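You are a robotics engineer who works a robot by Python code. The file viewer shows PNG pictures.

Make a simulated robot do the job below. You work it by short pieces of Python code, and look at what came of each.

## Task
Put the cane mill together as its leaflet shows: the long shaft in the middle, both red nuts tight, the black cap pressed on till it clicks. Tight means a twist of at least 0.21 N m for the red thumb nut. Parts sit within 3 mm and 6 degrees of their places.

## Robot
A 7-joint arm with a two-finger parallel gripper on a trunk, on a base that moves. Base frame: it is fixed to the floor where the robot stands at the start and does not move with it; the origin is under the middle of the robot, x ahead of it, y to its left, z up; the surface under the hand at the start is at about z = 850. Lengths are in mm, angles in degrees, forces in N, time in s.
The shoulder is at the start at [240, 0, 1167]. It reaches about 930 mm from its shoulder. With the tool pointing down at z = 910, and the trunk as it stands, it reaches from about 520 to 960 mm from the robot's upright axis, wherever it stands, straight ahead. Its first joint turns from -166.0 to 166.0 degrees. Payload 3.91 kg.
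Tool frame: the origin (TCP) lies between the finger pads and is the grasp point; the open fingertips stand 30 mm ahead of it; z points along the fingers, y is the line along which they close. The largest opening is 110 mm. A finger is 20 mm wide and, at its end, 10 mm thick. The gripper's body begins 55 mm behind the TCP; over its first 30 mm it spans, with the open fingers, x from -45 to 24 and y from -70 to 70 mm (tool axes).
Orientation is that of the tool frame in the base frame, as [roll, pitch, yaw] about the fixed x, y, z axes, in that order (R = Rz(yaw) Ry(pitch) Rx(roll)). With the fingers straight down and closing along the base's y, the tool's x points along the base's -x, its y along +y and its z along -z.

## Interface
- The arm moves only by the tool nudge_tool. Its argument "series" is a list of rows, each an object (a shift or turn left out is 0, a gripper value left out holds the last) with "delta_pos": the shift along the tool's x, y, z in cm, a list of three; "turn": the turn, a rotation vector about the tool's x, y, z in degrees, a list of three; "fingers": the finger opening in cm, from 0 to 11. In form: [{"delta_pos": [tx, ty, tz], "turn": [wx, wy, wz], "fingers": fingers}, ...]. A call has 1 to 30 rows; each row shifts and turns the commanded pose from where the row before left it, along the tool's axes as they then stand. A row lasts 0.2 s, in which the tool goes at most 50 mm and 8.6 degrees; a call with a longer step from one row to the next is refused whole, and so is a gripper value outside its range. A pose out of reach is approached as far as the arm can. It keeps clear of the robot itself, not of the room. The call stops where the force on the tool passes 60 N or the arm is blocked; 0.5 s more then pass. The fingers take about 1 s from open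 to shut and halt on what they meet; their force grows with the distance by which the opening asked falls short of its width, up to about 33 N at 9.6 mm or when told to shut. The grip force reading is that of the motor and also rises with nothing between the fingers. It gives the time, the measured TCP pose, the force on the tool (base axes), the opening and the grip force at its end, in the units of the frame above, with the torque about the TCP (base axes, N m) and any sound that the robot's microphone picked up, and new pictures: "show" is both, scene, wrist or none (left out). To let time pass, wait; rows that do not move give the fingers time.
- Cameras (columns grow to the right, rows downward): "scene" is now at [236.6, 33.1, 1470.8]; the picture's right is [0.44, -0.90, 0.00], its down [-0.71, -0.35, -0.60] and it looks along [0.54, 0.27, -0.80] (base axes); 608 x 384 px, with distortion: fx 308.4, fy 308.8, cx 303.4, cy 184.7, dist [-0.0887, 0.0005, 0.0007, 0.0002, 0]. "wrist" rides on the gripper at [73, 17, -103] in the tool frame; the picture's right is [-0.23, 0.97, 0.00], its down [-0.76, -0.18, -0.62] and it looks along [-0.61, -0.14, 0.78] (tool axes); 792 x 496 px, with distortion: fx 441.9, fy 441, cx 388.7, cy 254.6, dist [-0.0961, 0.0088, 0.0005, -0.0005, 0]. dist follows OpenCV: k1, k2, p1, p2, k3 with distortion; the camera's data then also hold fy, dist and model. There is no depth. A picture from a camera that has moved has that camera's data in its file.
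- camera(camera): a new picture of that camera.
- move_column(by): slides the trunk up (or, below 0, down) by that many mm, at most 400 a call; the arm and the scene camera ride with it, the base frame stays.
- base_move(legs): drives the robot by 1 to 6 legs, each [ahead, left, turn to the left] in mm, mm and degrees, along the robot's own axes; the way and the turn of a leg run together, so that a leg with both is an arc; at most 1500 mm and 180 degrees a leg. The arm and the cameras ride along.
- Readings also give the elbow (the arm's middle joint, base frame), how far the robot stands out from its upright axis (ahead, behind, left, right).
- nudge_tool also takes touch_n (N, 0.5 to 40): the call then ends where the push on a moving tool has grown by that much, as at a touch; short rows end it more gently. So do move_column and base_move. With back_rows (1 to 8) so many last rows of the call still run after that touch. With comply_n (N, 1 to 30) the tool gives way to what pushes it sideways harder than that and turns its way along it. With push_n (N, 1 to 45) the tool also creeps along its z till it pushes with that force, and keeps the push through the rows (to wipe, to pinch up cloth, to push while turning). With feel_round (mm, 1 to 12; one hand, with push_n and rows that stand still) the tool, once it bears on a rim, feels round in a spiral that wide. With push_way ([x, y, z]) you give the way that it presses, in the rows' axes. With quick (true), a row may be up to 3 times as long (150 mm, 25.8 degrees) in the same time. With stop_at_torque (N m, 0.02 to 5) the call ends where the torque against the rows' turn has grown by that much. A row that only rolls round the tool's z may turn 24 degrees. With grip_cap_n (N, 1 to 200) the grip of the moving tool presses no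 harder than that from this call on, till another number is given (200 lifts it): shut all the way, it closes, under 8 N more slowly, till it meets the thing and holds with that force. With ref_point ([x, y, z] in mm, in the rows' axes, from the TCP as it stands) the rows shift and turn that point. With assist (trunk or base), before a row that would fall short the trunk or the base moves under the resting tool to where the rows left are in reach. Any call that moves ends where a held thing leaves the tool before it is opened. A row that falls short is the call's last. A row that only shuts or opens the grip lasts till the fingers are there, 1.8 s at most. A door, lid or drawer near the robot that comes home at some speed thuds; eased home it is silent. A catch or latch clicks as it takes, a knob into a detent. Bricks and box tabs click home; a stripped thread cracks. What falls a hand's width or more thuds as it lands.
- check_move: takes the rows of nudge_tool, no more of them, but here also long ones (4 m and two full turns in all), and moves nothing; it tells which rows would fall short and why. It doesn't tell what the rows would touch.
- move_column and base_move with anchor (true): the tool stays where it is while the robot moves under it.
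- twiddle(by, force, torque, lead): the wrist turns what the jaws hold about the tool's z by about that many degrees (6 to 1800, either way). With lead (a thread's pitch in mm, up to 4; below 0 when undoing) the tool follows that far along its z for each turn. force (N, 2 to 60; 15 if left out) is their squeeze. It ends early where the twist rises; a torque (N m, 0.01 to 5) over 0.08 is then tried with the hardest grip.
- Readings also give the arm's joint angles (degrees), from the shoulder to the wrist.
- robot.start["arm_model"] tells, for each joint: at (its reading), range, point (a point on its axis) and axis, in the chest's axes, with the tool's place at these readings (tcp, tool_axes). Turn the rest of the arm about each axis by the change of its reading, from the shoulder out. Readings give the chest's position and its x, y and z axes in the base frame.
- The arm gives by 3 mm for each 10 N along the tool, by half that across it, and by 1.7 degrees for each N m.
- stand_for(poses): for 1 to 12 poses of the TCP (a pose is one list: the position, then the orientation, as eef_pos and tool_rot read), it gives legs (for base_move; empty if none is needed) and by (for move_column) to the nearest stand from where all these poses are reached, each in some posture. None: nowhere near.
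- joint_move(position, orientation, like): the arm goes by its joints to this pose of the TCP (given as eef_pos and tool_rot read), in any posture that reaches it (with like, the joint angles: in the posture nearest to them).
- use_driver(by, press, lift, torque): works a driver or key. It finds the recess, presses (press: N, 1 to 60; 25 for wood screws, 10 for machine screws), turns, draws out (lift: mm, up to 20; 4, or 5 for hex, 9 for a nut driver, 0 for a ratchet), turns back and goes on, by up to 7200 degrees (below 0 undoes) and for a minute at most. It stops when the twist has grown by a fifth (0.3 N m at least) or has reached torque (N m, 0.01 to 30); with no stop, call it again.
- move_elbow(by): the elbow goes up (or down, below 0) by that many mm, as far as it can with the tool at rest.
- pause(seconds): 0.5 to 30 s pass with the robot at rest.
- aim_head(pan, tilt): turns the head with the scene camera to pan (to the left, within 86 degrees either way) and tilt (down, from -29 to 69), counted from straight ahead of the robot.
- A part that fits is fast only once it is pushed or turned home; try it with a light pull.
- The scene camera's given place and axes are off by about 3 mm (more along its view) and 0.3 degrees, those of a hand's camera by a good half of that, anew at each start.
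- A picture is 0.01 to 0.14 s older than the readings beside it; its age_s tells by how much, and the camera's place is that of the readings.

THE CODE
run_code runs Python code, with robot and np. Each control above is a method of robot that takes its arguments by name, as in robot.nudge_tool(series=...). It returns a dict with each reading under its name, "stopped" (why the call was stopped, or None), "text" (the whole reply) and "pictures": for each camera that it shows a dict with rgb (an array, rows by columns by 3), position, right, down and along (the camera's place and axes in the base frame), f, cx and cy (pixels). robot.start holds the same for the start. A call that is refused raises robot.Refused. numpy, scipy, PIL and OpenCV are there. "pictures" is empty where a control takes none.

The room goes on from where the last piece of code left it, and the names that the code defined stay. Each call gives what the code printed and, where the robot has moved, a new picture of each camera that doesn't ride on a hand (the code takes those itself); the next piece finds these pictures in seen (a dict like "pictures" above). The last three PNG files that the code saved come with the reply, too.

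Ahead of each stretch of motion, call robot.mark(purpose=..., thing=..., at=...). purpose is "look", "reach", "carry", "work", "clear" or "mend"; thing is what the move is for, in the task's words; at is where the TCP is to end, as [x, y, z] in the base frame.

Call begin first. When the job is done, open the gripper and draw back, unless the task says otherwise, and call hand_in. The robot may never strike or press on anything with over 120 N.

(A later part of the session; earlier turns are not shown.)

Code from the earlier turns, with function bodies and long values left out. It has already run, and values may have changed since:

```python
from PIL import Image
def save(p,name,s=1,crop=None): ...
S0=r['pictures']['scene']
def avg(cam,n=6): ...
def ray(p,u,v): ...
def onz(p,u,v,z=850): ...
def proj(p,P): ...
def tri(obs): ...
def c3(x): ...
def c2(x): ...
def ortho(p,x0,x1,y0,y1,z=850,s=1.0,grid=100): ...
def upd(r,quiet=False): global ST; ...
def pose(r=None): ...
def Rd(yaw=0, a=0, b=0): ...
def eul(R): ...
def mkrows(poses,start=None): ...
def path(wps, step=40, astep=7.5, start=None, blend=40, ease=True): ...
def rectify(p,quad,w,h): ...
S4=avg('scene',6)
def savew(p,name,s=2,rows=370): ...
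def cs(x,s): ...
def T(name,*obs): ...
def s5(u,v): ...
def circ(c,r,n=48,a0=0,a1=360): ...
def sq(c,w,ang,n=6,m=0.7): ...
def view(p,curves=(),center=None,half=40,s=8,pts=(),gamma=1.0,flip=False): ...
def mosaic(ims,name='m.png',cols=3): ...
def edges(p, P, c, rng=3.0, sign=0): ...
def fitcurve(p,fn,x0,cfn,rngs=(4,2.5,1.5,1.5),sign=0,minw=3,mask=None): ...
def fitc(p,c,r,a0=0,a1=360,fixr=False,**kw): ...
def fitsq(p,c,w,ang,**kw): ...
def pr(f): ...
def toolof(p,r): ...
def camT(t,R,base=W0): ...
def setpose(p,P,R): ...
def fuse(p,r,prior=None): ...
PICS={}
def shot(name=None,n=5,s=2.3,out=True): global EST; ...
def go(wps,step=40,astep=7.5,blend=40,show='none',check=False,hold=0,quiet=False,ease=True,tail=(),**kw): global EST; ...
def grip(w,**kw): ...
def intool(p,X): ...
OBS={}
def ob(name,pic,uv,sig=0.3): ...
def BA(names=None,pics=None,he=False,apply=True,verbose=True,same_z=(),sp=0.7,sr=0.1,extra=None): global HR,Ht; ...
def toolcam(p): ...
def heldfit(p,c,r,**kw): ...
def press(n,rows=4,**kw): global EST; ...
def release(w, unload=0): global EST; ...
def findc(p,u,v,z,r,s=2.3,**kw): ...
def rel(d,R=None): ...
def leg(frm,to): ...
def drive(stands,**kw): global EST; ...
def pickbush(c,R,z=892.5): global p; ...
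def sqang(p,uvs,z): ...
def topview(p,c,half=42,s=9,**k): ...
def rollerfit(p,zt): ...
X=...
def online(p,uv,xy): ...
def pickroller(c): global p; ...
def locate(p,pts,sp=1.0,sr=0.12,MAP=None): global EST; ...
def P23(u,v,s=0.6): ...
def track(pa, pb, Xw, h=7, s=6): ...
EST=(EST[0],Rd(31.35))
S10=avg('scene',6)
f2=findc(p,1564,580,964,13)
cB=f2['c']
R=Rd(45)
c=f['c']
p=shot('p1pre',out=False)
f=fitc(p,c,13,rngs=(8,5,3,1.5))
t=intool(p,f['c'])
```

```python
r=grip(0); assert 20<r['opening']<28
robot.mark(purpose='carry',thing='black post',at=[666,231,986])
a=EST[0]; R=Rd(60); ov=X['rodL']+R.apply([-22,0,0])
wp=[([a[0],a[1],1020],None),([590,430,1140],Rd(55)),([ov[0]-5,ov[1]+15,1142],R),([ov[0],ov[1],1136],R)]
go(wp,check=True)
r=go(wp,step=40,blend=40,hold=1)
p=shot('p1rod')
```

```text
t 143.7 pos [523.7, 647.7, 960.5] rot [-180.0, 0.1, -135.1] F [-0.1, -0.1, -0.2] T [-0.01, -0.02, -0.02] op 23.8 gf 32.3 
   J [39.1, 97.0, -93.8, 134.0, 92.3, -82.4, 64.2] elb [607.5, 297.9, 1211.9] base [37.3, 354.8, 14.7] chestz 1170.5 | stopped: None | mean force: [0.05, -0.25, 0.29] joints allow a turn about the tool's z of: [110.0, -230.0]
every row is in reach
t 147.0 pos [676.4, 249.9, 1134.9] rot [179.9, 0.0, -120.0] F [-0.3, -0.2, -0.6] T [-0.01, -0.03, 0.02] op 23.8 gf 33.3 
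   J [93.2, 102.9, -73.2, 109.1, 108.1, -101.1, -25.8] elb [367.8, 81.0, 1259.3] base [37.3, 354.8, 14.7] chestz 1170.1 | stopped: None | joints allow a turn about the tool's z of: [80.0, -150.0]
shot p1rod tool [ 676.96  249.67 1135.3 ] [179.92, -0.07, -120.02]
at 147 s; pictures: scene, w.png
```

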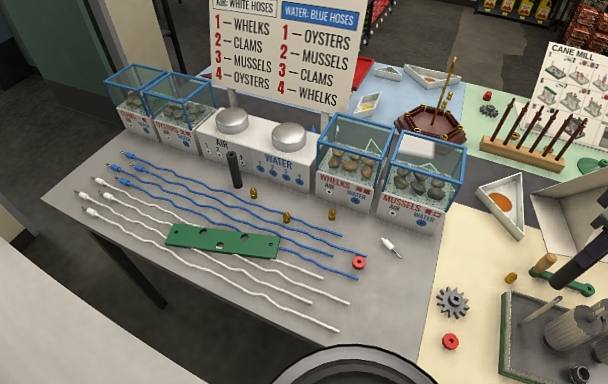

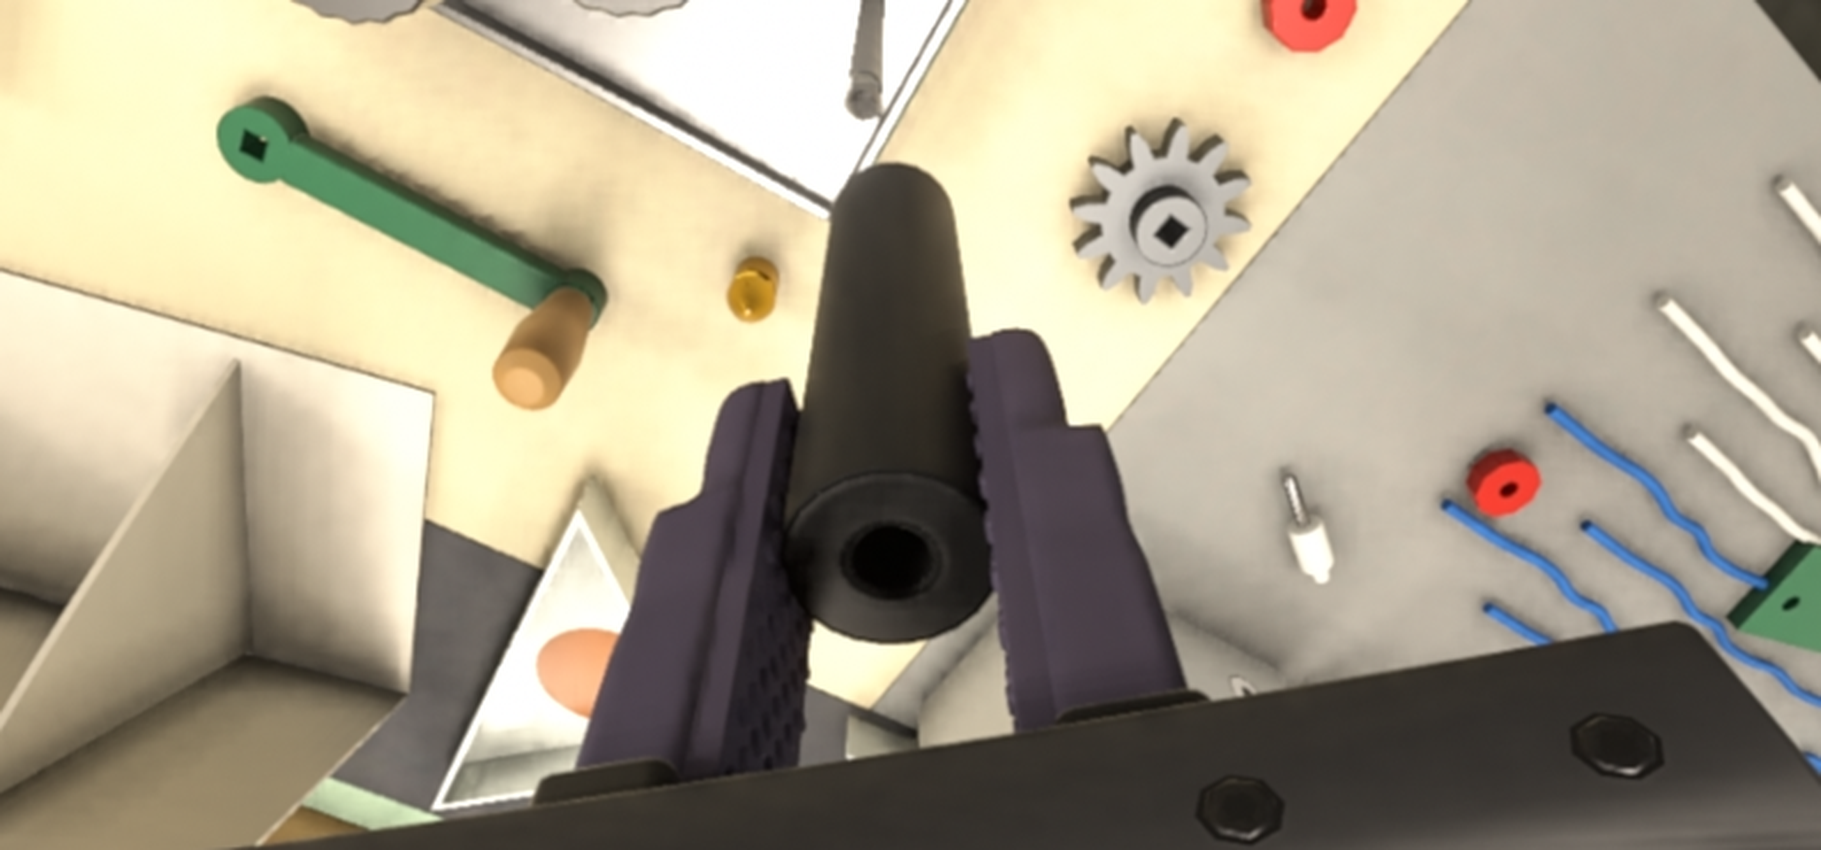

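```python
def postfit(p,zb=110.4):
    fb,q=heldfit(p,[1,-0.5,zb],12.6,a0=180-85,a1=180+85,fixr=True,rngs=(5,3,1.5,1.5)); pr(fb); return fb,q
fb,q=postfit(p)
fr=fitc(p,onz(p,cs(864,2.3),cs(102,2.3),1011),4,fixr=True,a0=60-100,a1=60+100,rngs=(2,1.5,1.5)); pr(fr)
mosaic([view(p,[circ(fr['c'],4,24)],half=25,s=10),view(q,[circ(fb['c'],12.6)],half=50,s=5,gamma=0.7)])
gl=findc(p,1171,231,876.5,12.9,rngs=(2,1.5,1.5)); ck=fitc(p,onz(p,cs(254,2.3),cs(146,2.3),864),13.6,rngs=(2,1.5,1.5)); pr(ck)
tgt=fr['c']-R.apply(fb['t']); print(tgt)
pA=p
r=go([([tgt[0],tgt[1],1129],R)],step=10,hold=1)
p=shot('p1low',out=False)
d1=track(pA,p,gl['c'],12); d2=track(pA,p,ck['c'],12); print(d1,d2)
e=intool(p,fr['c']+(d1[2]+d2[2])/2); print(e,fb['t'])
```

```text
{'c': [-1.38, 0.18, -110.4], 'r': 12.6, 'res': 0.13, 'n': 44, 'uv': [387.84, 96.69], 't': [1.38, 0.18, 110.4]}
{'c': [665.41, 228.59, 1011.0], 'r': 4.0, 'res': 0.13, 'n': 44, 'uv': [375.35, 42.96]}
{'c': [638.42, 354.5, 876.5], 'r': 12.29, 'res': 0.12, 'n': 48, 'uv': [508.7, 100.03]}
{'c': [858.9, 104.06, 864.0], 'r': 13.93, 'res': 0.09, 'n': 39, 'uv': [110.0, 62.96]}
[ 666.25941305  229.6945435  1121.4       ]
t 148.1 pos [668.4, 232.0, 1128.3] rot [179.9, 0.1, -120.0] F [0.0, -0.1, 0.4] T [-0.03, 0.0, -0.02] op 24.1 gf 33.3 
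   J [95.9, 101.6, -73.1, 109.9, 107.1, -101.5, -27.9] elb [351.0, 75.3, 1253.6] base [37.3, 354.8, 14.7] chestz 1170.2 | stopped: None | joints allow a turn about the tool's z of: [90.0, -140.0]
shot p1low tool [ 668.1  231.6 1128.9] [179.87, 0.08, -120.04]
(array([512.82096806, 124.46558681]), 0.9963647127151489, array([ 0.45807729, -0.18700854,  0.        ])) (array([120.0201253 ,  87.24934176]), 0.9874610304832458, array([-0.29913634,  0.46504016,  0.        ]))
[  3.94727332   0.54760527 117.89397869] [  1.38372953   0.18331845 110.4       ]
at 148 s; pictures: scene, m.png
```

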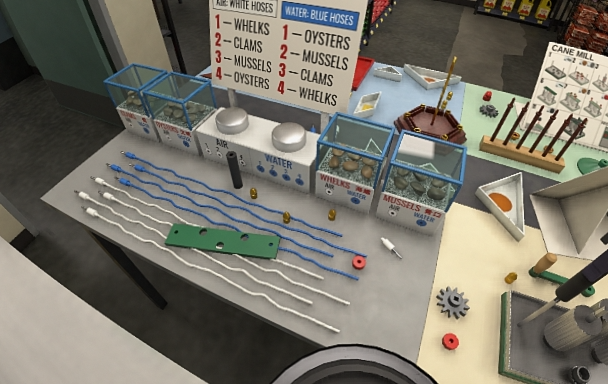

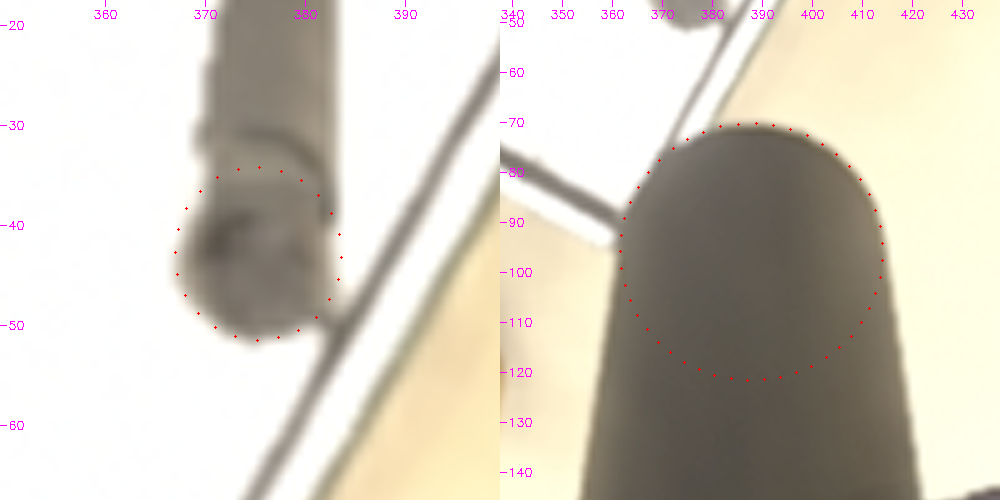

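```python
a=rel([2.6,0.4,0]); r=go([([a[0],a[1],1126],R)],hold=1)
p=shot('p1low2',out=False)
d1=track(pA,p,gl['c'],12); d2=track(pA,p,ck['c'],12); print(d1[1:],d2[1:])
e=intool(p,fr['c']+(d1[2]+d2[2])/2); d=(e-fb['t'])*[1,1,0]; print(d)
assert np.linalg.norm(d)<1.8
a=rel(d*0.8)
r=go([([a[0],a[1],1123],R),([a[0],a[1],1105],R)],step=3,touch_n=6,ease=False,blend=0)
```

```text
t 149.0 pos [664.4, 229.7, 1126.0] rot [-179.7, -0.1, -120.0] F [0.1, 0.2, -0.5] T [0.04, 0.0, -0.02] op 24.1 gf 32.9 
   J [97.0, 103.3, -74.5, 110.6, 107.8, -99.3, -28.5] elb [347.4, 73.3, 1262.9] base [37.4, 354.8, 14.7] chestz 1170.2 | stopped: None | joints allow a turn about the tool's z of: [70.0, -140.0]
shot p1low2 tool [ 665.68  229.66 1126.18] [-179.68, -0.16, -120.04]
(0.9949427843093872, array([0.05574941, 0.36203799, 0.        ])) (0.9847647547721863, array([0.11982793, 0.46618827, 0.        ]))
[-1.05074316  0.28283935  0.        ]
t 151.0 pos [666.9, 231.5, 1105.2] rot [179.9, 0.1, -120.0] F [-0.1, -0.3, 0.0] T [-0.06, 0.01, 0.02] op 24.1 gf 33.0 
   J [96.7, 101.6, -76.3, 111.4, 106.0, -98.3, -28.1] elb [349.6, 71.7, 1251.1] base [37.3, 354.8, 14.7] chestz 1170.2 | stopped: None | joints allow a turn about the tool's z of: [90.0, -140.0]
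at 151 s; pictures: scene
```

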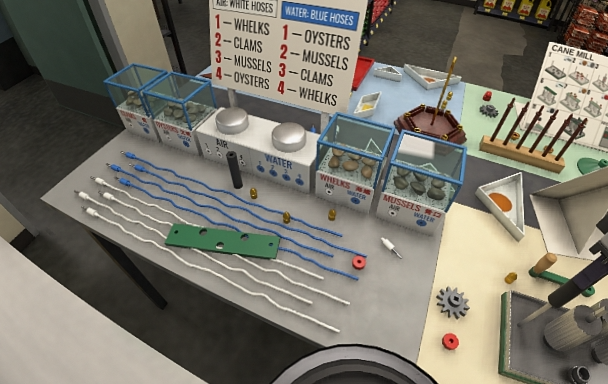

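```python
a=EST[0].copy()
r=go([([a[0],a[1],996],R)],step=14)
assert not r['stopped'] and np.linalg.norm(r['wrist_force'])<12
a=EST[0].copy()
r=go([([a[0],a[1],976],R)],step=3,touch_n=10,ease=False)
p=shot('p1in')
```

```text
t 153.2 pos [666.2, 230.7, 996.7] rot [179.9, 0.0, -120.1] F [1.5, -3.2, 1.0] T [-0.03, -0.09, 0.01] op 24.1 gf 32.9 
   J [97.5, 93.9, -87.6, 116.0, 94.6, -90.4, -26.7] elb [345.6, 63.4, 1196.8] base [37.4, 354.8, 14.7] chestz 1170.2 | stopped: None | joints allow a turn about the tool's z of: [200.0, -140.0]
t 155.1 pos [666.7, 231.9, 984.9] rot [180.0, 0.0, -120.0] F [1.1, -0.3, -1.4] T [-0.06, -0.05, -0.01] op 24.1 gf 33.2 
   J [97.5, 93.5, -89.1, 116.0, 93.6, -89.2, -26.8] elb [346.9, 62.5, 1191.6] base [37.3, 354.8, 14.7] chestz 1170.4 | stopped: stopped in row 7: the force on the tool changed by as much as was asked; the commanded pose now lies on the row's line, as far along as the tool got | joints allow a turn about the tool's z of: [200.0, -140.0] stopped in row 7: the force on the tool changed by as much as was asked; the commanded pose now lies on the row's line, as far along as the tool got
shot p1in tool [667.01 231.4  984.79] [179.99, 0.02, -120.01]
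at 155 s; pictures: scene, w.png
```

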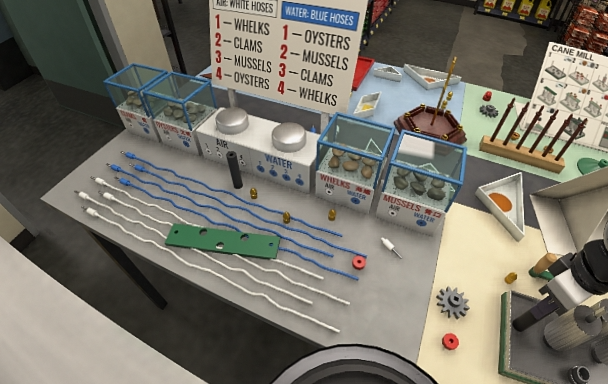

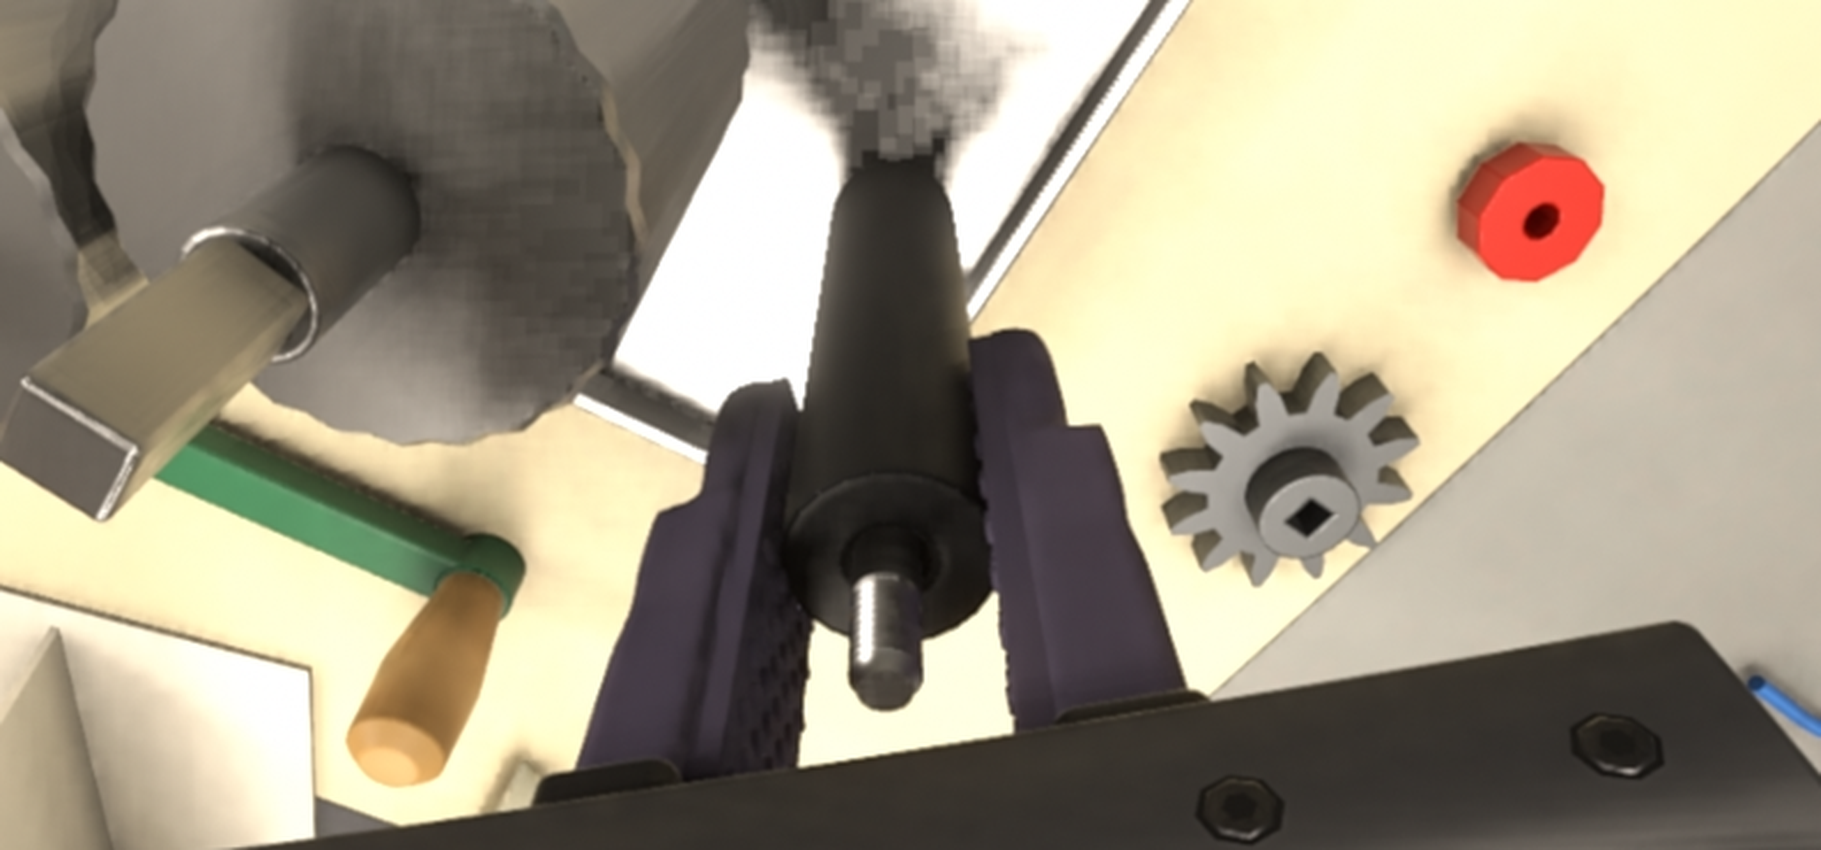

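```python
robot.mark(purpose='clear',thing='black post',at=[667,231,1080])
r=release(38)
robot.mark(purpose='reach',thing='second black post',at=[579,953,960])
R=Rd(15); c=cB+[-1.5,-3,0]
wp=[([667,231,1085],None),([600,600,1100],Rd(35),46),([c[0],c[1]-15,1060],R),([c[0],c[1],1025],R)]
go(wp,check=True)
r=go(wp,step=45,blend=35,hold=1)
p=shot('p2over'); f=fitc(p,[c[0],c[1],967],12.6,rngs=(12,8,5,3,1.5)); pr(f)
```

```text
t 155.8 pos [667.3, 230.9, 986.5] rot [180.0, 0.0, -119.7] F [-0.2, -0.6, -0.4] T [-0.02, 0.01, -0.01] op 37.8 gf 0.1 
   J [97.5, 93.6, -88.9, 116.0, 93.8, -89.4, -27.2] elb [346.4, 66.7, 1192.3] base [37.3, 354.8, 14.7] chestz 1170.5 | stopped: None | mean force: [-0.12, -0.19, -0.62] joints allow a turn about the tool's z of: [200.0, -140.0]
every row is in reach
t 160.2 pos [575.5, 950.9, 1024.6] rot [-179.8, -0.4, -165.0] F [0.1, -0.5, -0.3] T [0.02, 0.03, -0.01] op 45.9 gf 0.0 
   J [-9.2, 102.1, -97.3, 72.6, 104.0, -87.1, 80.1] elb [574.9, 587.4, 1239.3] base [37.4, 354.8, 14.7] chestz 1170.5 | stopped: None | joints allow a turn about the tool's z of: [90.0, -250.0]
shot p2over tool [ 576.07  950.43 1024.98] [-179.84, -0.33, -164.92]
{'c': [579.96, 951.64, 967.0], 'r': 12.73, 'res': 0.23, 'n': 47, 'uv': [391.39, 155.37]}
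at 160 s; pictures: scene, w.png
```

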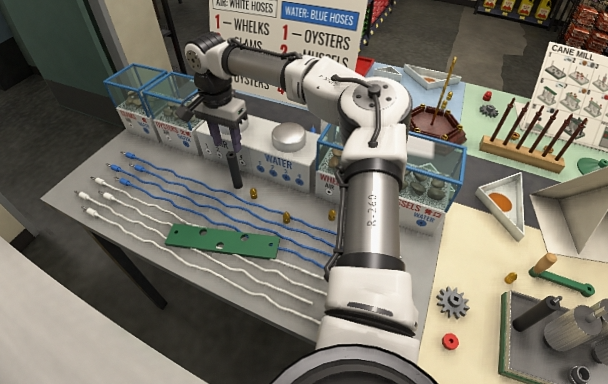

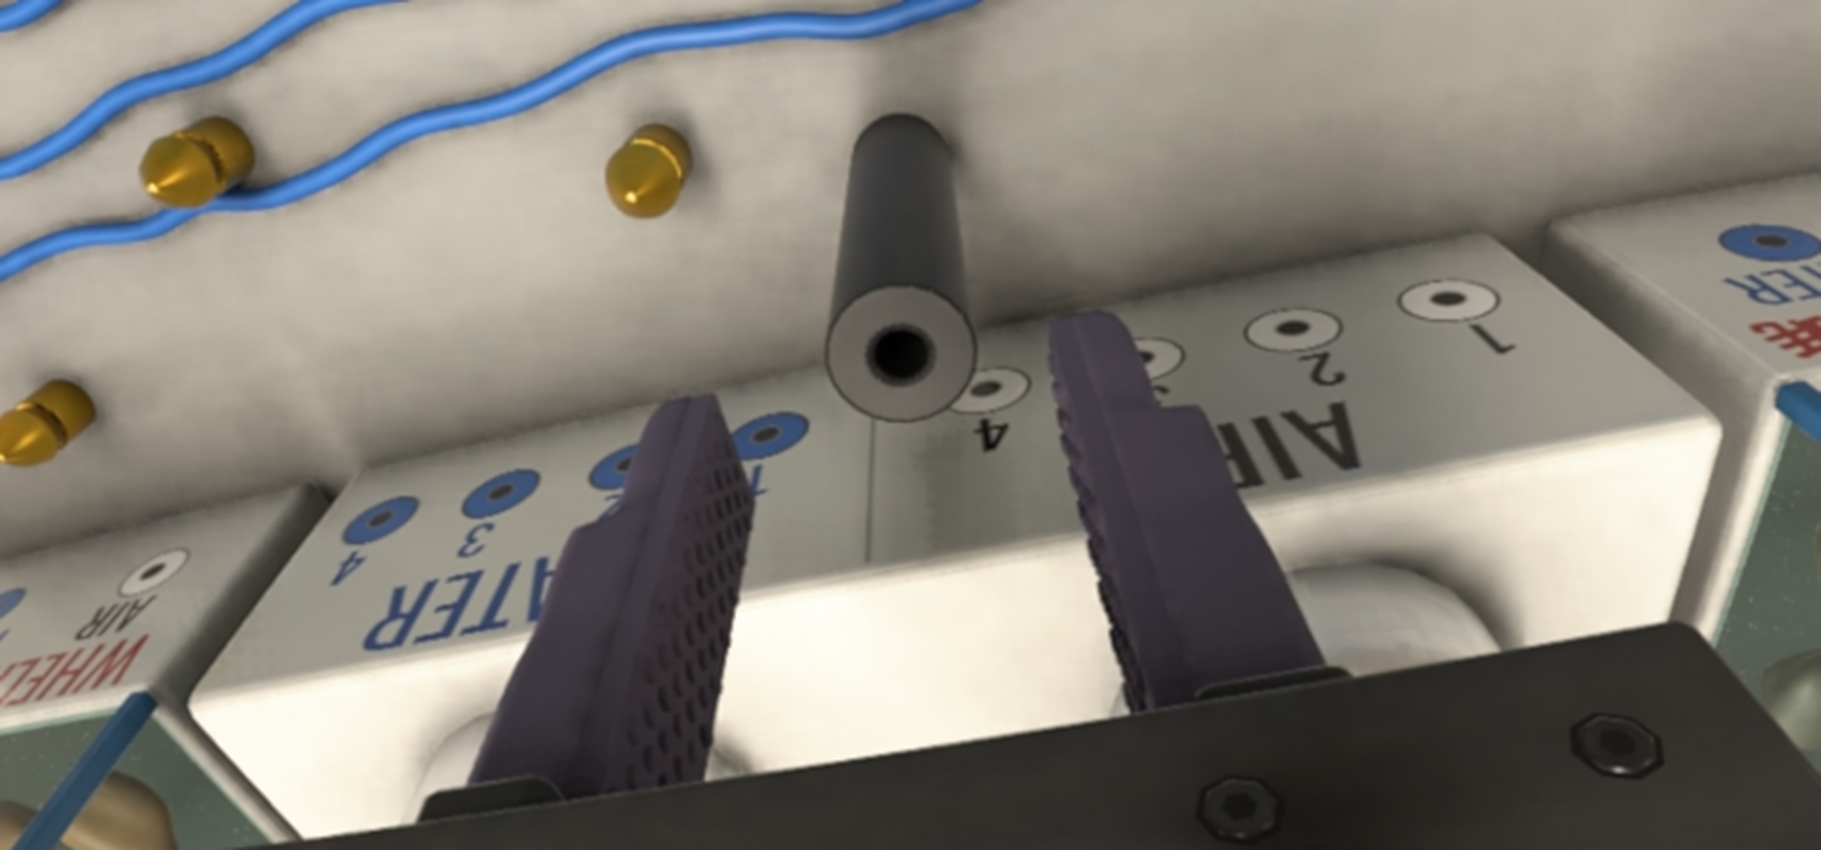

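```python
c=f['c']
r=go([([c[0],c[1],1005],R,46),([c[0],c[1],960],R,46)],step=25,blend=5)
p=shot('p2pre',out=False); f=fitc(p,[p['tp'][0],p['tp'][1],967],12.6,rngs=(12,8,5,3,1.5)); pr(f); t=intool(p,f['c']); print(t)
assert np.abs(t[:2]).max()<3 and f['n']>35 and f['res']<0.6
r=grip(0); assert 20<r['opening']<28
robot.mark(purpose='carry',thing='second black post',at=[733,3,986])
a=EST[0]; R=Rd(-28); rR=X['rodR']+[0,-2,0]; ov=rR+R.apply([-22,0,0])
wp=[([a[0]-3,a[1]-3,1040],None),([610,700,1180],Rd(5)),([700,250,1200],Rd(-15)),([ov[0],ov[1]+25,1195],R),([ov[0],ov[1],1136],R)]
go(wp,check=True)
r=go(wp,step=42,blend=40,hold=1)
p=shot('p2rod')
```

```text
t 161.4 pos [579.4, 951.4, 958.5] rot [179.9, 0.2, -164.8] F [-0.1, 0.3, -0.1] T [-0.03, 0.0, 0.04] op 45.9 gf 0.1 
   J [-9.4, 97.3, -100.8, 73.2, 100.0, -81.8, 80.6] elb [579.8, 594.4, 1210.4] base [37.3, 354.8, 14.7] chestz 1170.5 | stopped: None | joints allow a turn about the tool's z of: [90.0, -250.0]
shot p2pre tool [579.21 951.03 958.95] [179.92, 0.15, -164.82]
{'c': [579.65, 950.42, 967.0], 'r': 12.58, 'res': 0.19, 'n': 41, 'uv': [385.54, 252.01]}
[-0.28452484 -0.69352454 -8.04747487]
t 162.2 pos [579.5, 951.3, 958.6] rot [179.8, 0.2, -164.8] F [-0.3, 0.0, 0.4] T [0.02, 0.0, 0.02] op 25.1 gf 33.1 
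   J [-9.3, 97.3, -100.8, 73.2, 100.0, -81.8, 80.6] elb [577.5, 592.1, 1206.1] base [37.3, 354.8, 14.7] chestz 1170.5 | stopped: None | mean force: [0.15, 0.05, -0.05] joints allow a turn about the tool's z of: [90.0, -250.0]
every row is in reach
t 168.2 pos [751.3, -9.7, 1131.9] rot [179.7, 0.3, 152.1] F [0.0, -0.6, -1.5] T [0.01, -0.03, 0.01] op 25.1 gf 33.0 
   J [85.5, 102.8, -82.5, 57.4, 97.2, -102.7, 16.2] elb [412.1, 97.0, 1252.1] base [37.3, 354.8, 14.7] chestz 1170.1 | stopped: None | joints allow a turn about the tool's z of: [150.0, -180.0]
shot p2rod tool [ 750.68   -9.55 1132.27] [179.62, 0.31, 152.03]
at 168 s; pictures: scene, w.png
```

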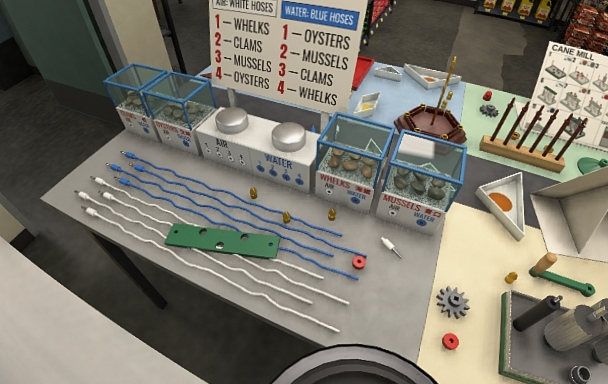

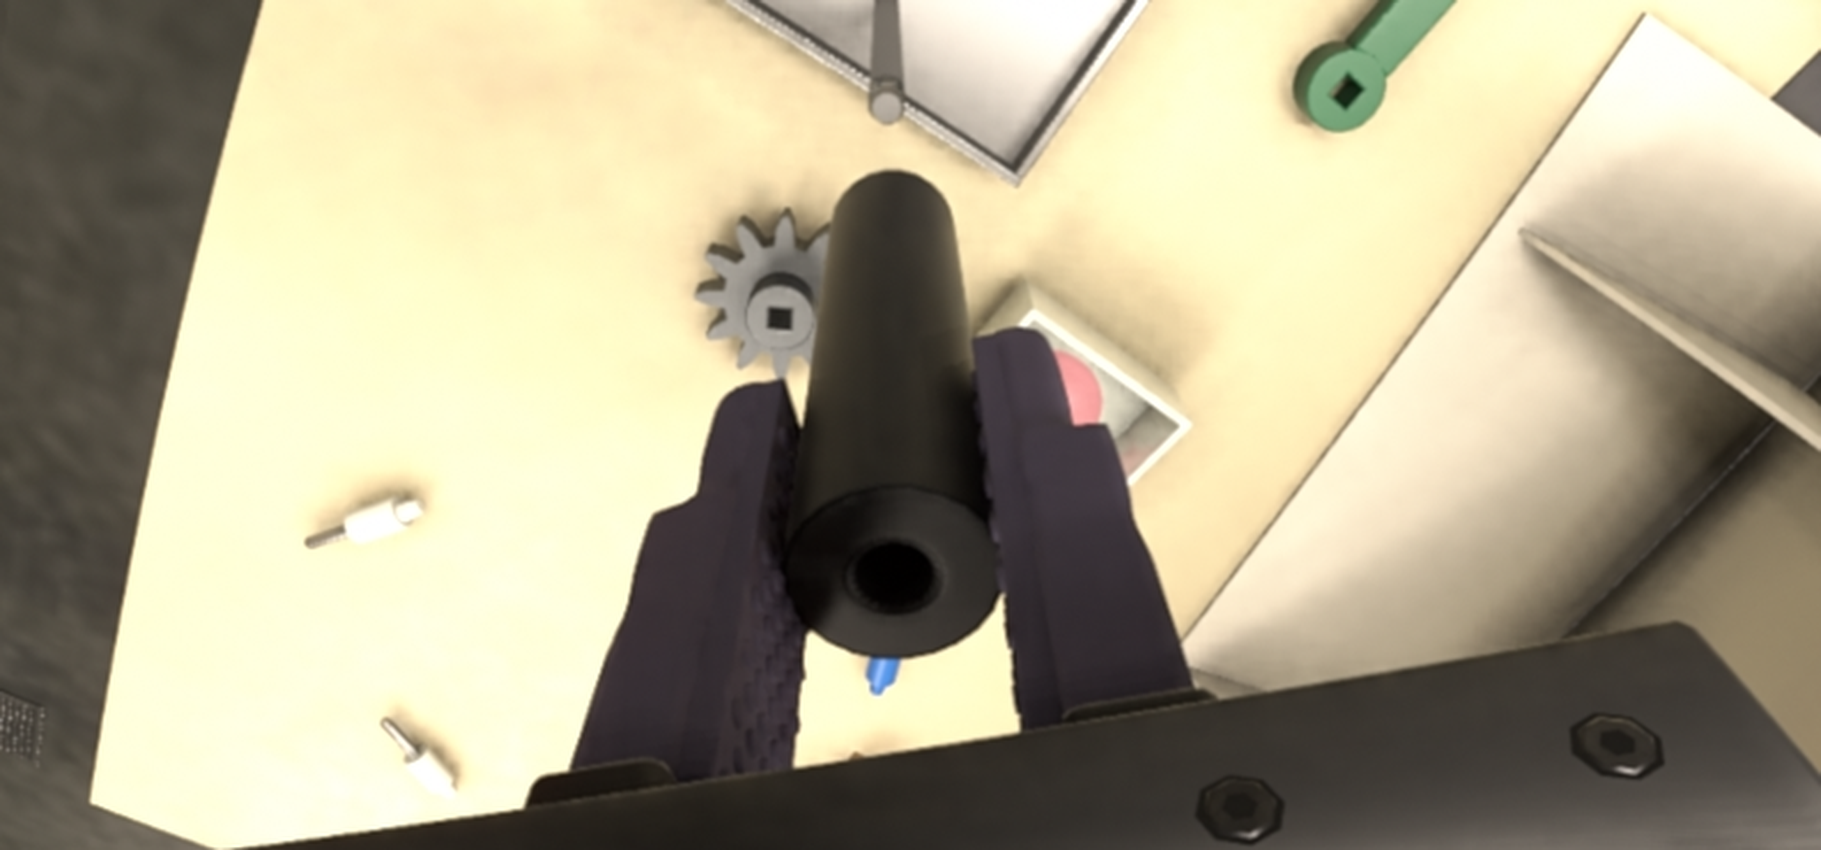

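```python
fb,q=postfit(p,109)
fr=fitc(p,onz(p,cs(887,2.3),cs(104,2.3),1011),4,fixr=True,a0=-28-100,a1=-28+100,rngs=(2,1.5,1.5)); pr(fr)
ck=fitc(p,onz(p,cs(1347,2.3),cs(91,2.3),864),13.6,rngs=(2,1.5,1.5)); pr(ck); cn=onz(p,cs(1017,2.3),cs(180,2.3),886); gg=onz(p,cs(780,2.3),cs(318,2.3),876.5)
tgt=fr['c']-R.apply(fb['t']); print(tgt)
pA=p
r=go([([tgt[0],tgt[1],1127],R)],step=10,hold=1)
p=shot('p2low',out=False)
ds=[track(pA,p,ck['c'],12),track(pA,p,cn,8),track(pA,p,gg,7)]; print([d[1:] for d in ds])
e=intool(p,fr['c']+np.mean([d[2] for d in ds if d[1]>0.9],0)); d=(e-fb['t'])*[1,1,0]; print(d)
```

```text
{'c': [-0.3, -0.16, -109.0], 'r': 12.6, 'res': 0.12, 'n': 47, 'uv': [387.67, 99.96], 't': [0.3, -0.16, 109.0]}
{'c': [733.67, 4.83, 1011.0], 'r': 4.0, 'res': 0.13, 'n': 46, 'uv': [385.43, 45.27]}
{'c': [858.32, 107.95, 864.0], 'r': 13.84, 'res': 0.13, 'n': 45, 'uv': [585.38, 39.55]}
[ 734.00927129    4.82889481 1120.        ]
t 169.4 pos [734.2, 5.4, 1130.1] rot [-180.0, -0.3, 151.9] F [0.0, 1.2, -1.1] T [0.0, 0.01, -0.01] op 25.1 gf 32.6 
   J [89.2, 102.3, -81.4, 65.2, 97.8, -103.1, 20.4] elb [394.1, 86.5, 1251.8] base [37.3, 354.8, 14.7] chestz 1170.1 | stopped: None | joints allow a turn about the tool's z of: [150.0, -190.0]
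shot p2low tool [ 734.35    5.63 1130.48] [-179.93, -0.34, 151.94]
[(0.9938182830810547, array([-0.260967  , -0.40398169,  0.        ])), (0.9822502732276917, array([-0.43288252, -0.38663519,  0.        ])), (0.7066937685012817, array([-0.53352756, -0.75748106,  0.        ]))]
[-0.65800407 -1.24077914  0.        ]
at 169 s; pictures: scene
```

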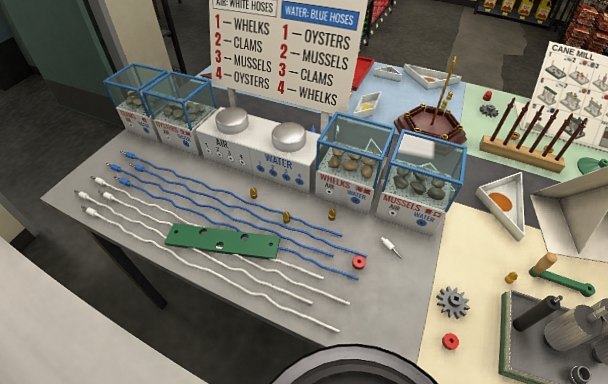

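```python
a=rel(d*0.9)
r=go([([a[0],a[1],1125],None),([a[0],a[1],1104],None)],step=3,touch_n=6,ease=False,blend=0)
if not r['stopped']:
    a=EST[0].copy(); r=go([([a[0],a[1],995],None)],step=14)
    assert not r['stopped'] and np.linalg.norm(r['wrist_force'])<12
    a=EST[0].copy(); r=go([([a[0],a[1],974],None)],step=3,touch_n=10,ease=False)
p=shot('p2in')
```

```text
t 171.6 pos [733.8, 4.5, 1103.8] rot [-179.9, -0.3, 151.9] F [0.6, -0.3, -0.1] T [0.0, -0.01, 0.01] op 25.1 gf 32.6 
   J [89.9, 99.9, -82.0, 66.9, 96.2, -101.5, 21.0] elb [390.5, 83.6, 1234.0] base [37.3, 354.8, 14.7] chestz 1170.0 | stopped: None | joints allow a turn about the tool's z of: [150.0, -190.0]
t 173.6 pos [733.8, 4.7, 994.8] rot [-179.9, -0.3, 151.9] F [-1.0, -0.6, 0.0] T [0.02, 0.01, -0.03] op 25.1 gf 32.8 
   J [91.8, 91.7, -87.6, 71.9, 90.9, -93.1, 22.8] elb [379.4, 70.4, 1182.9] base [37.3, 354.8, 14.7] chestz 1169.0 | stopped: None | joints allow a turn about the tool's z of: [150.0, -190.0]
t 175.6 pos [733.2, 4.4, 983.6] rot [-179.9, -0.1, 152.0] F [0.3, 0.0, -1.7] T [-0.02, -0.05, 0.01] op 25.1 gf 33.2 
   J [92.0, 91.1, -88.6, 72.3, 90.7, -91.8, 22.9] elb [377.6, 70.6, 1176.7] base [37.3, 354.8, 14.7] chestz 1168.9 | stopped: stopped in row 7: the force on the tool changed by as much as was asked; the commanded pose now lies on the row's line, as far along as the tool got | joints allow a turn about the tool's z of: [150.0, -190.0] stopped in row 7: the force on the tool changed by as much as was asked; the commanded pose now lies on the row's line, as far along as the tool got
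shot p2in tool [732.86   4.99 983.94] [-179.93, -0.11, 152.0]
at 176 s; pictures: scene, w.png
```

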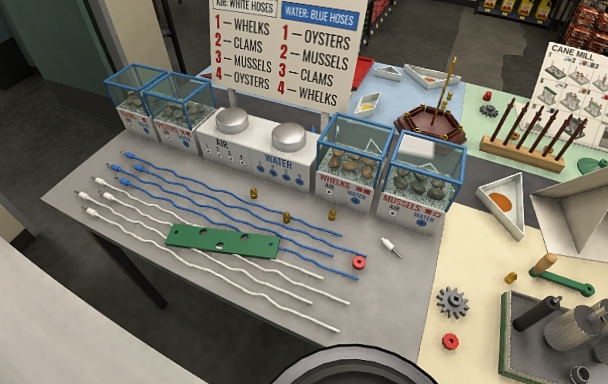

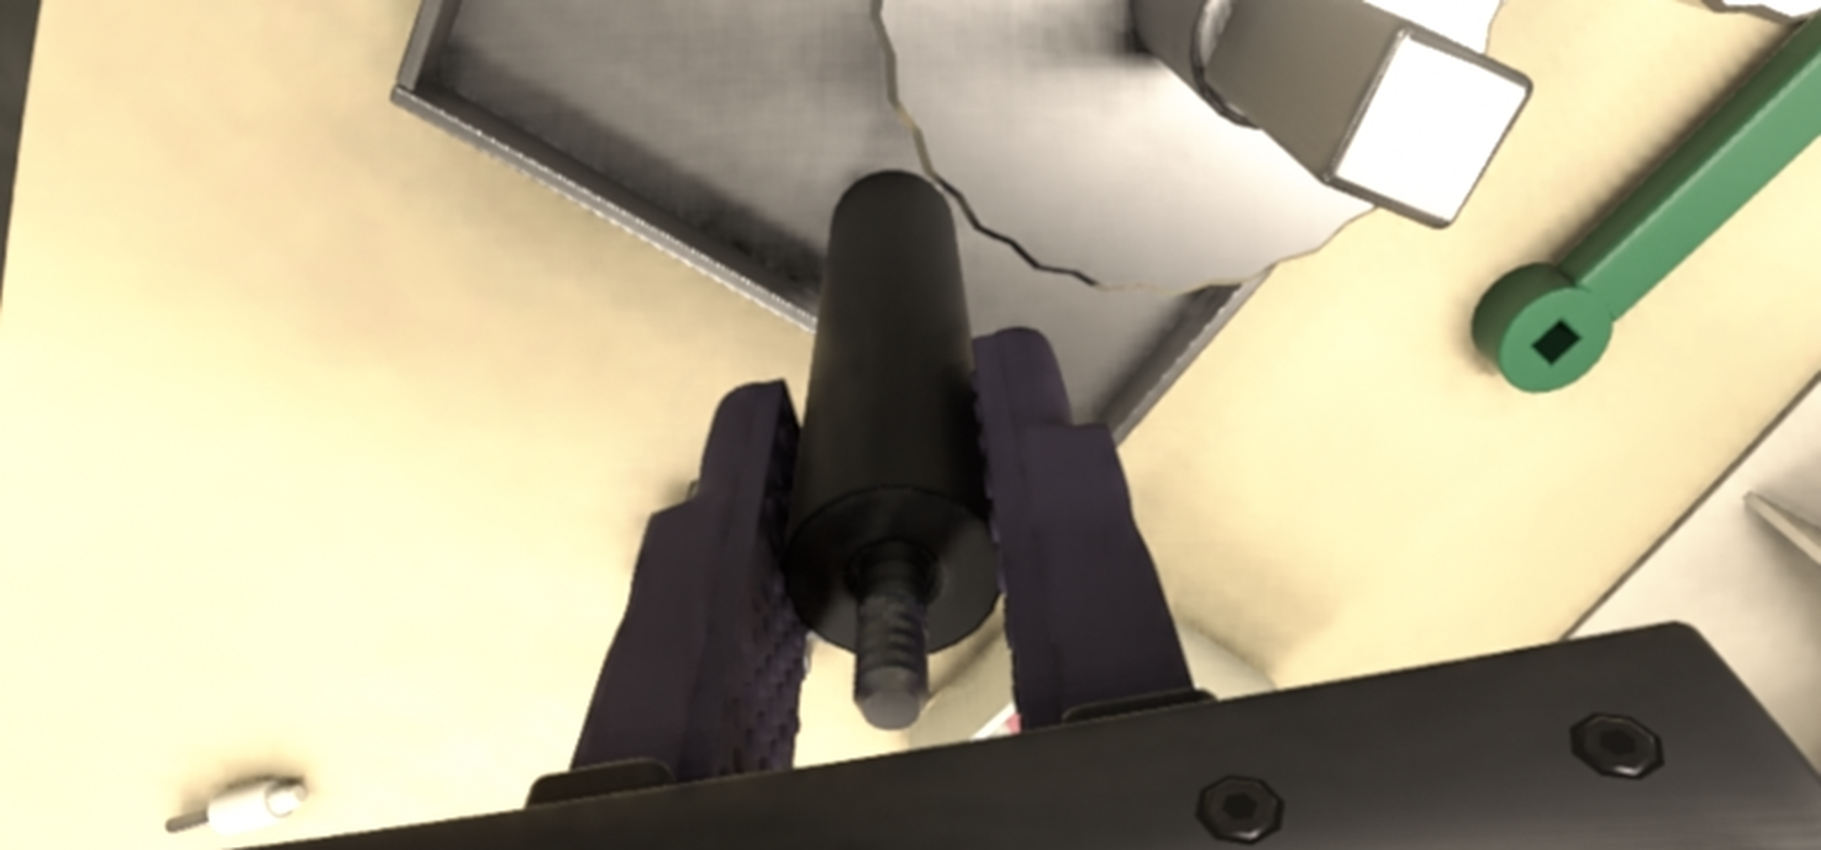

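```python
robot.mark(purpose='clear',thing='second black post',at=[733,5,1110])
r=release(38)
robot.mark(purpose='reach',thing='green top plate',at=[437,848,885])
R=Rd(120); ov=np.array([437,848,1070])+R.apply([110,0,0])
wp=[([733,5,1118],None),([690,250,1125],Rd(10),60),([610,540,1120],Rd(75),85),(ov,R,85)]
go(wp,check=True)
r=go(wp,step=42,astep=8,blend=35,hold=1)
p=shot('plover')
```

```text
t 176.1 pos [732.9, 3.8, 984.6] rot [180.0, -0.2, 151.9] F [0.6, -0.4, 0.5] T [0.02, 0.02, -0.05] op 38.0 gf 0.1 
   J [92.0, 91.2, -88.5, 72.2, 90.7, -92.0, 22.9] elb [377.6, 70.6, 1176.7] base [37.3, 354.8, 14.7] chestz 1169.0 | stopped: None | mean force: [-0.2, -0.26, -0.37] joints allow a turn about the tool's z of: [150.0, -190.0]
every row is in reach
t 181.6 pos [493.1, 752.7, 1069.0] rot [179.7, 0.0, -60.2] F [0.7, -0.9, -0.8] T [0.03, -0.01, -0.04] op 85.2 gf 0.1 
   J [20.8, 104.7, -81.6, 120.0, 107.2, -89.8, -4.9] elb [614.2, 415.4, 1267.0] base [37.3, 354.8, 14.7] chestz 1169.0 | stopped: None | joints allow a turn about the tool's z of: [180.0, -170.0]
shot plover tool [ 493.55  752.24 1069.66] [179.71, 0.03, -60.24]
at 182 s; pictures: scene, w.png
```

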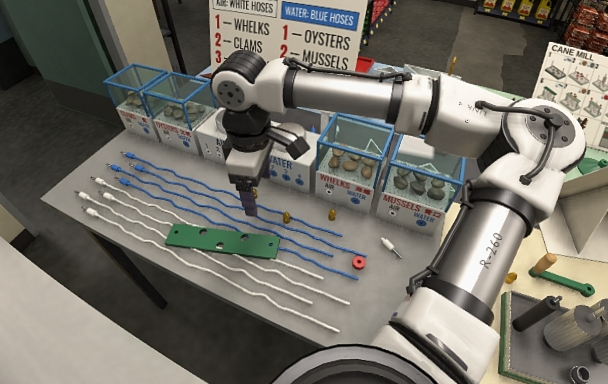

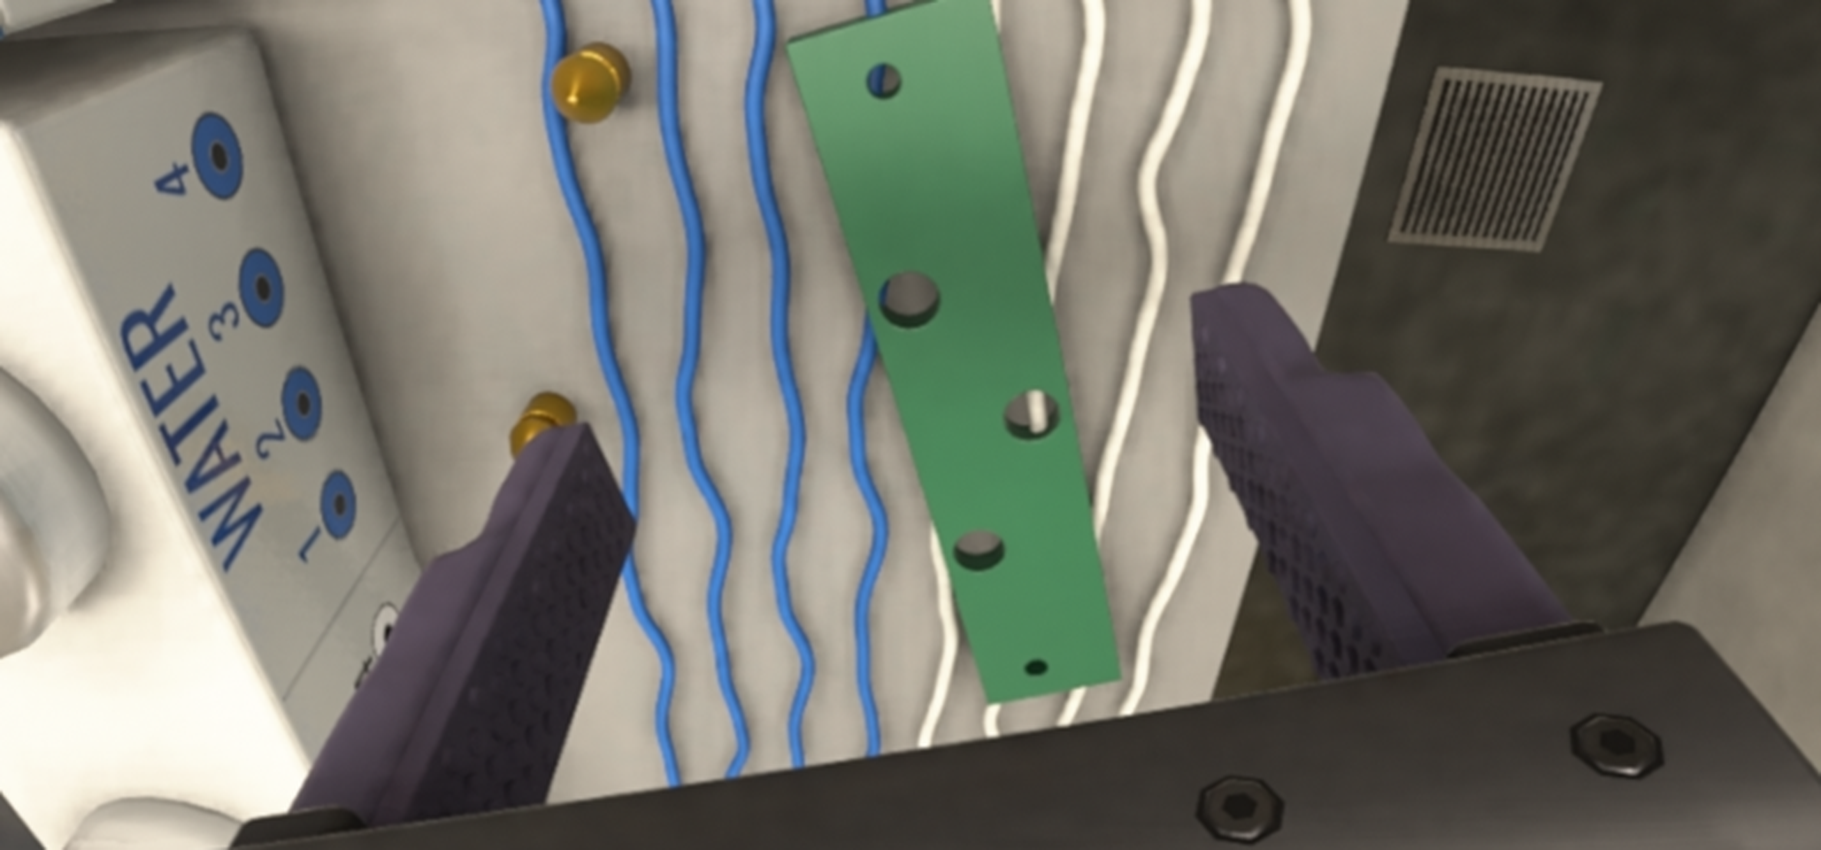

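```python
pl=PICS['left1']
H0=dict(h1=(883,80,5.3),h2=(910,299,10),h3=(1031,414,10),h4=(979,551,10),h5=(1036,667,5.3))
print(T('h1',(p,883,80,2.3),(pl,1079,58,2.3)),T('h2',(p,910,299,2.3),(pl,1277,44,2.3)),T('corner',(p,789,46,2.3),(pl,1043,139,2.3)))
zt=863; HF={}
for n,(u,v,rr) in H0.items(): HF[n]=findc(p,u,v,zt,rr,rngs=(2,1.5,1.5))
print('rod spacing',np.linalg.norm(X['rodL']-X['rodR']),np.linalg.norm(HF['h1']['c']-HF['h5']['c']),np.linalg.norm(HF['h2']['c']-HF['h4']['c']))
cen=(HF['h1']['c']+HF['h5']['c'])/2; ax=HF['h5']['c']-HF['h1']['c']; ax/=np.linalg.norm(ax); nrm=np.array([-ax[1],ax[0],0]); print(cen,np.degrees(np.arctan2(ax[1],ax[0])))
for n in HF: print(n,((HF[n]['c']-cen)@ax).round(2),((HF[n]['c']-cen)@nrm).round(2))
for u,v in [(789,46),(989,704),(1120,680),(1050,290),(990,5)]: Q=onz(p,cs(u,2.3),cs(v,2.3),zt)-cen; print('edge',(Q@ax).round(1),(Q@nrm).round(1))
mc=(X['rodL']+X['rodR'])/2; ma=(X['rodR']-X['rodL']); ma/=np.linalg.norm(ma); mn=np.array([-ma[1],ma[0],0])
for n in ('sL','sM','sR'): print(n,((X[n]-mc)@ma).round(2),((X[n]-mc)@mn).round(2))
Image.fromarray(ortho(p,330,560,700,1000,z=858,s=4,grid=50)).save('o.png')
```

```text
h1 [497.6 746.  849.9] [[-0.1, 0.8], [-0.6, -0.2]]
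h2 [470.1 808.7 851.6] [[-0.2, 0.6], [-0.5, -0.3]]
corner [526.1 743.4 855.6] [[-0.1, 0.8], [-0.6, -0.2]]
[497.6151759  745.95522872 849.92092043] [470.08246981 808.70671955 851.61109407] [526.12906733 743.43362403 855.61396235]
{'c': [498.1, 743.14, 863.0], 'r': 4.91, 'res': 0.12, 'n': 48, 'uv': [383.91, 35.02]}
{'c': [471.79, 804.04, 863.0], 'r': 9.79, 'res': 0.12, 'n': 48, 'uv': [395.08, 130.08]}
{'c': [419.18, 832.22, 863.0], 'r': 9.64, 'res': 0.14, 'n': 47, 'uv': [448.27, 180.6]}
{'c': [417.23, 891.85, 863.0], 'r': 9.65, 'res': 0.12, 'n': 48, 'uv': [425.34, 239.23]}
{'c': [373.94, 942.36, 863.0], 'r': 4.43, 'res': 0.12, 'n': 48, 'uv': [450.24, 290.23]}
rod spacing 237.29878699227328 234.74586154637197 103.38521490698353
[436.02165241 842.74841959 863.        ] 121.93370925546071
h1 -117.37 -0.0
h2 -51.77 -9.88
h3 -0.03 19.86
h4 51.61 -10.02
h5 117.37 -0.0
edge -133.5 -22.7
edge 132.7 -23.3
edge 133.8 33.0
edge -43.4 34.0
edge -129.1 33.3
sL -51.62 -11.17
sM 0.03 19.54
sR 52.39 -10.36
at 182 s; pictures: o.png
```

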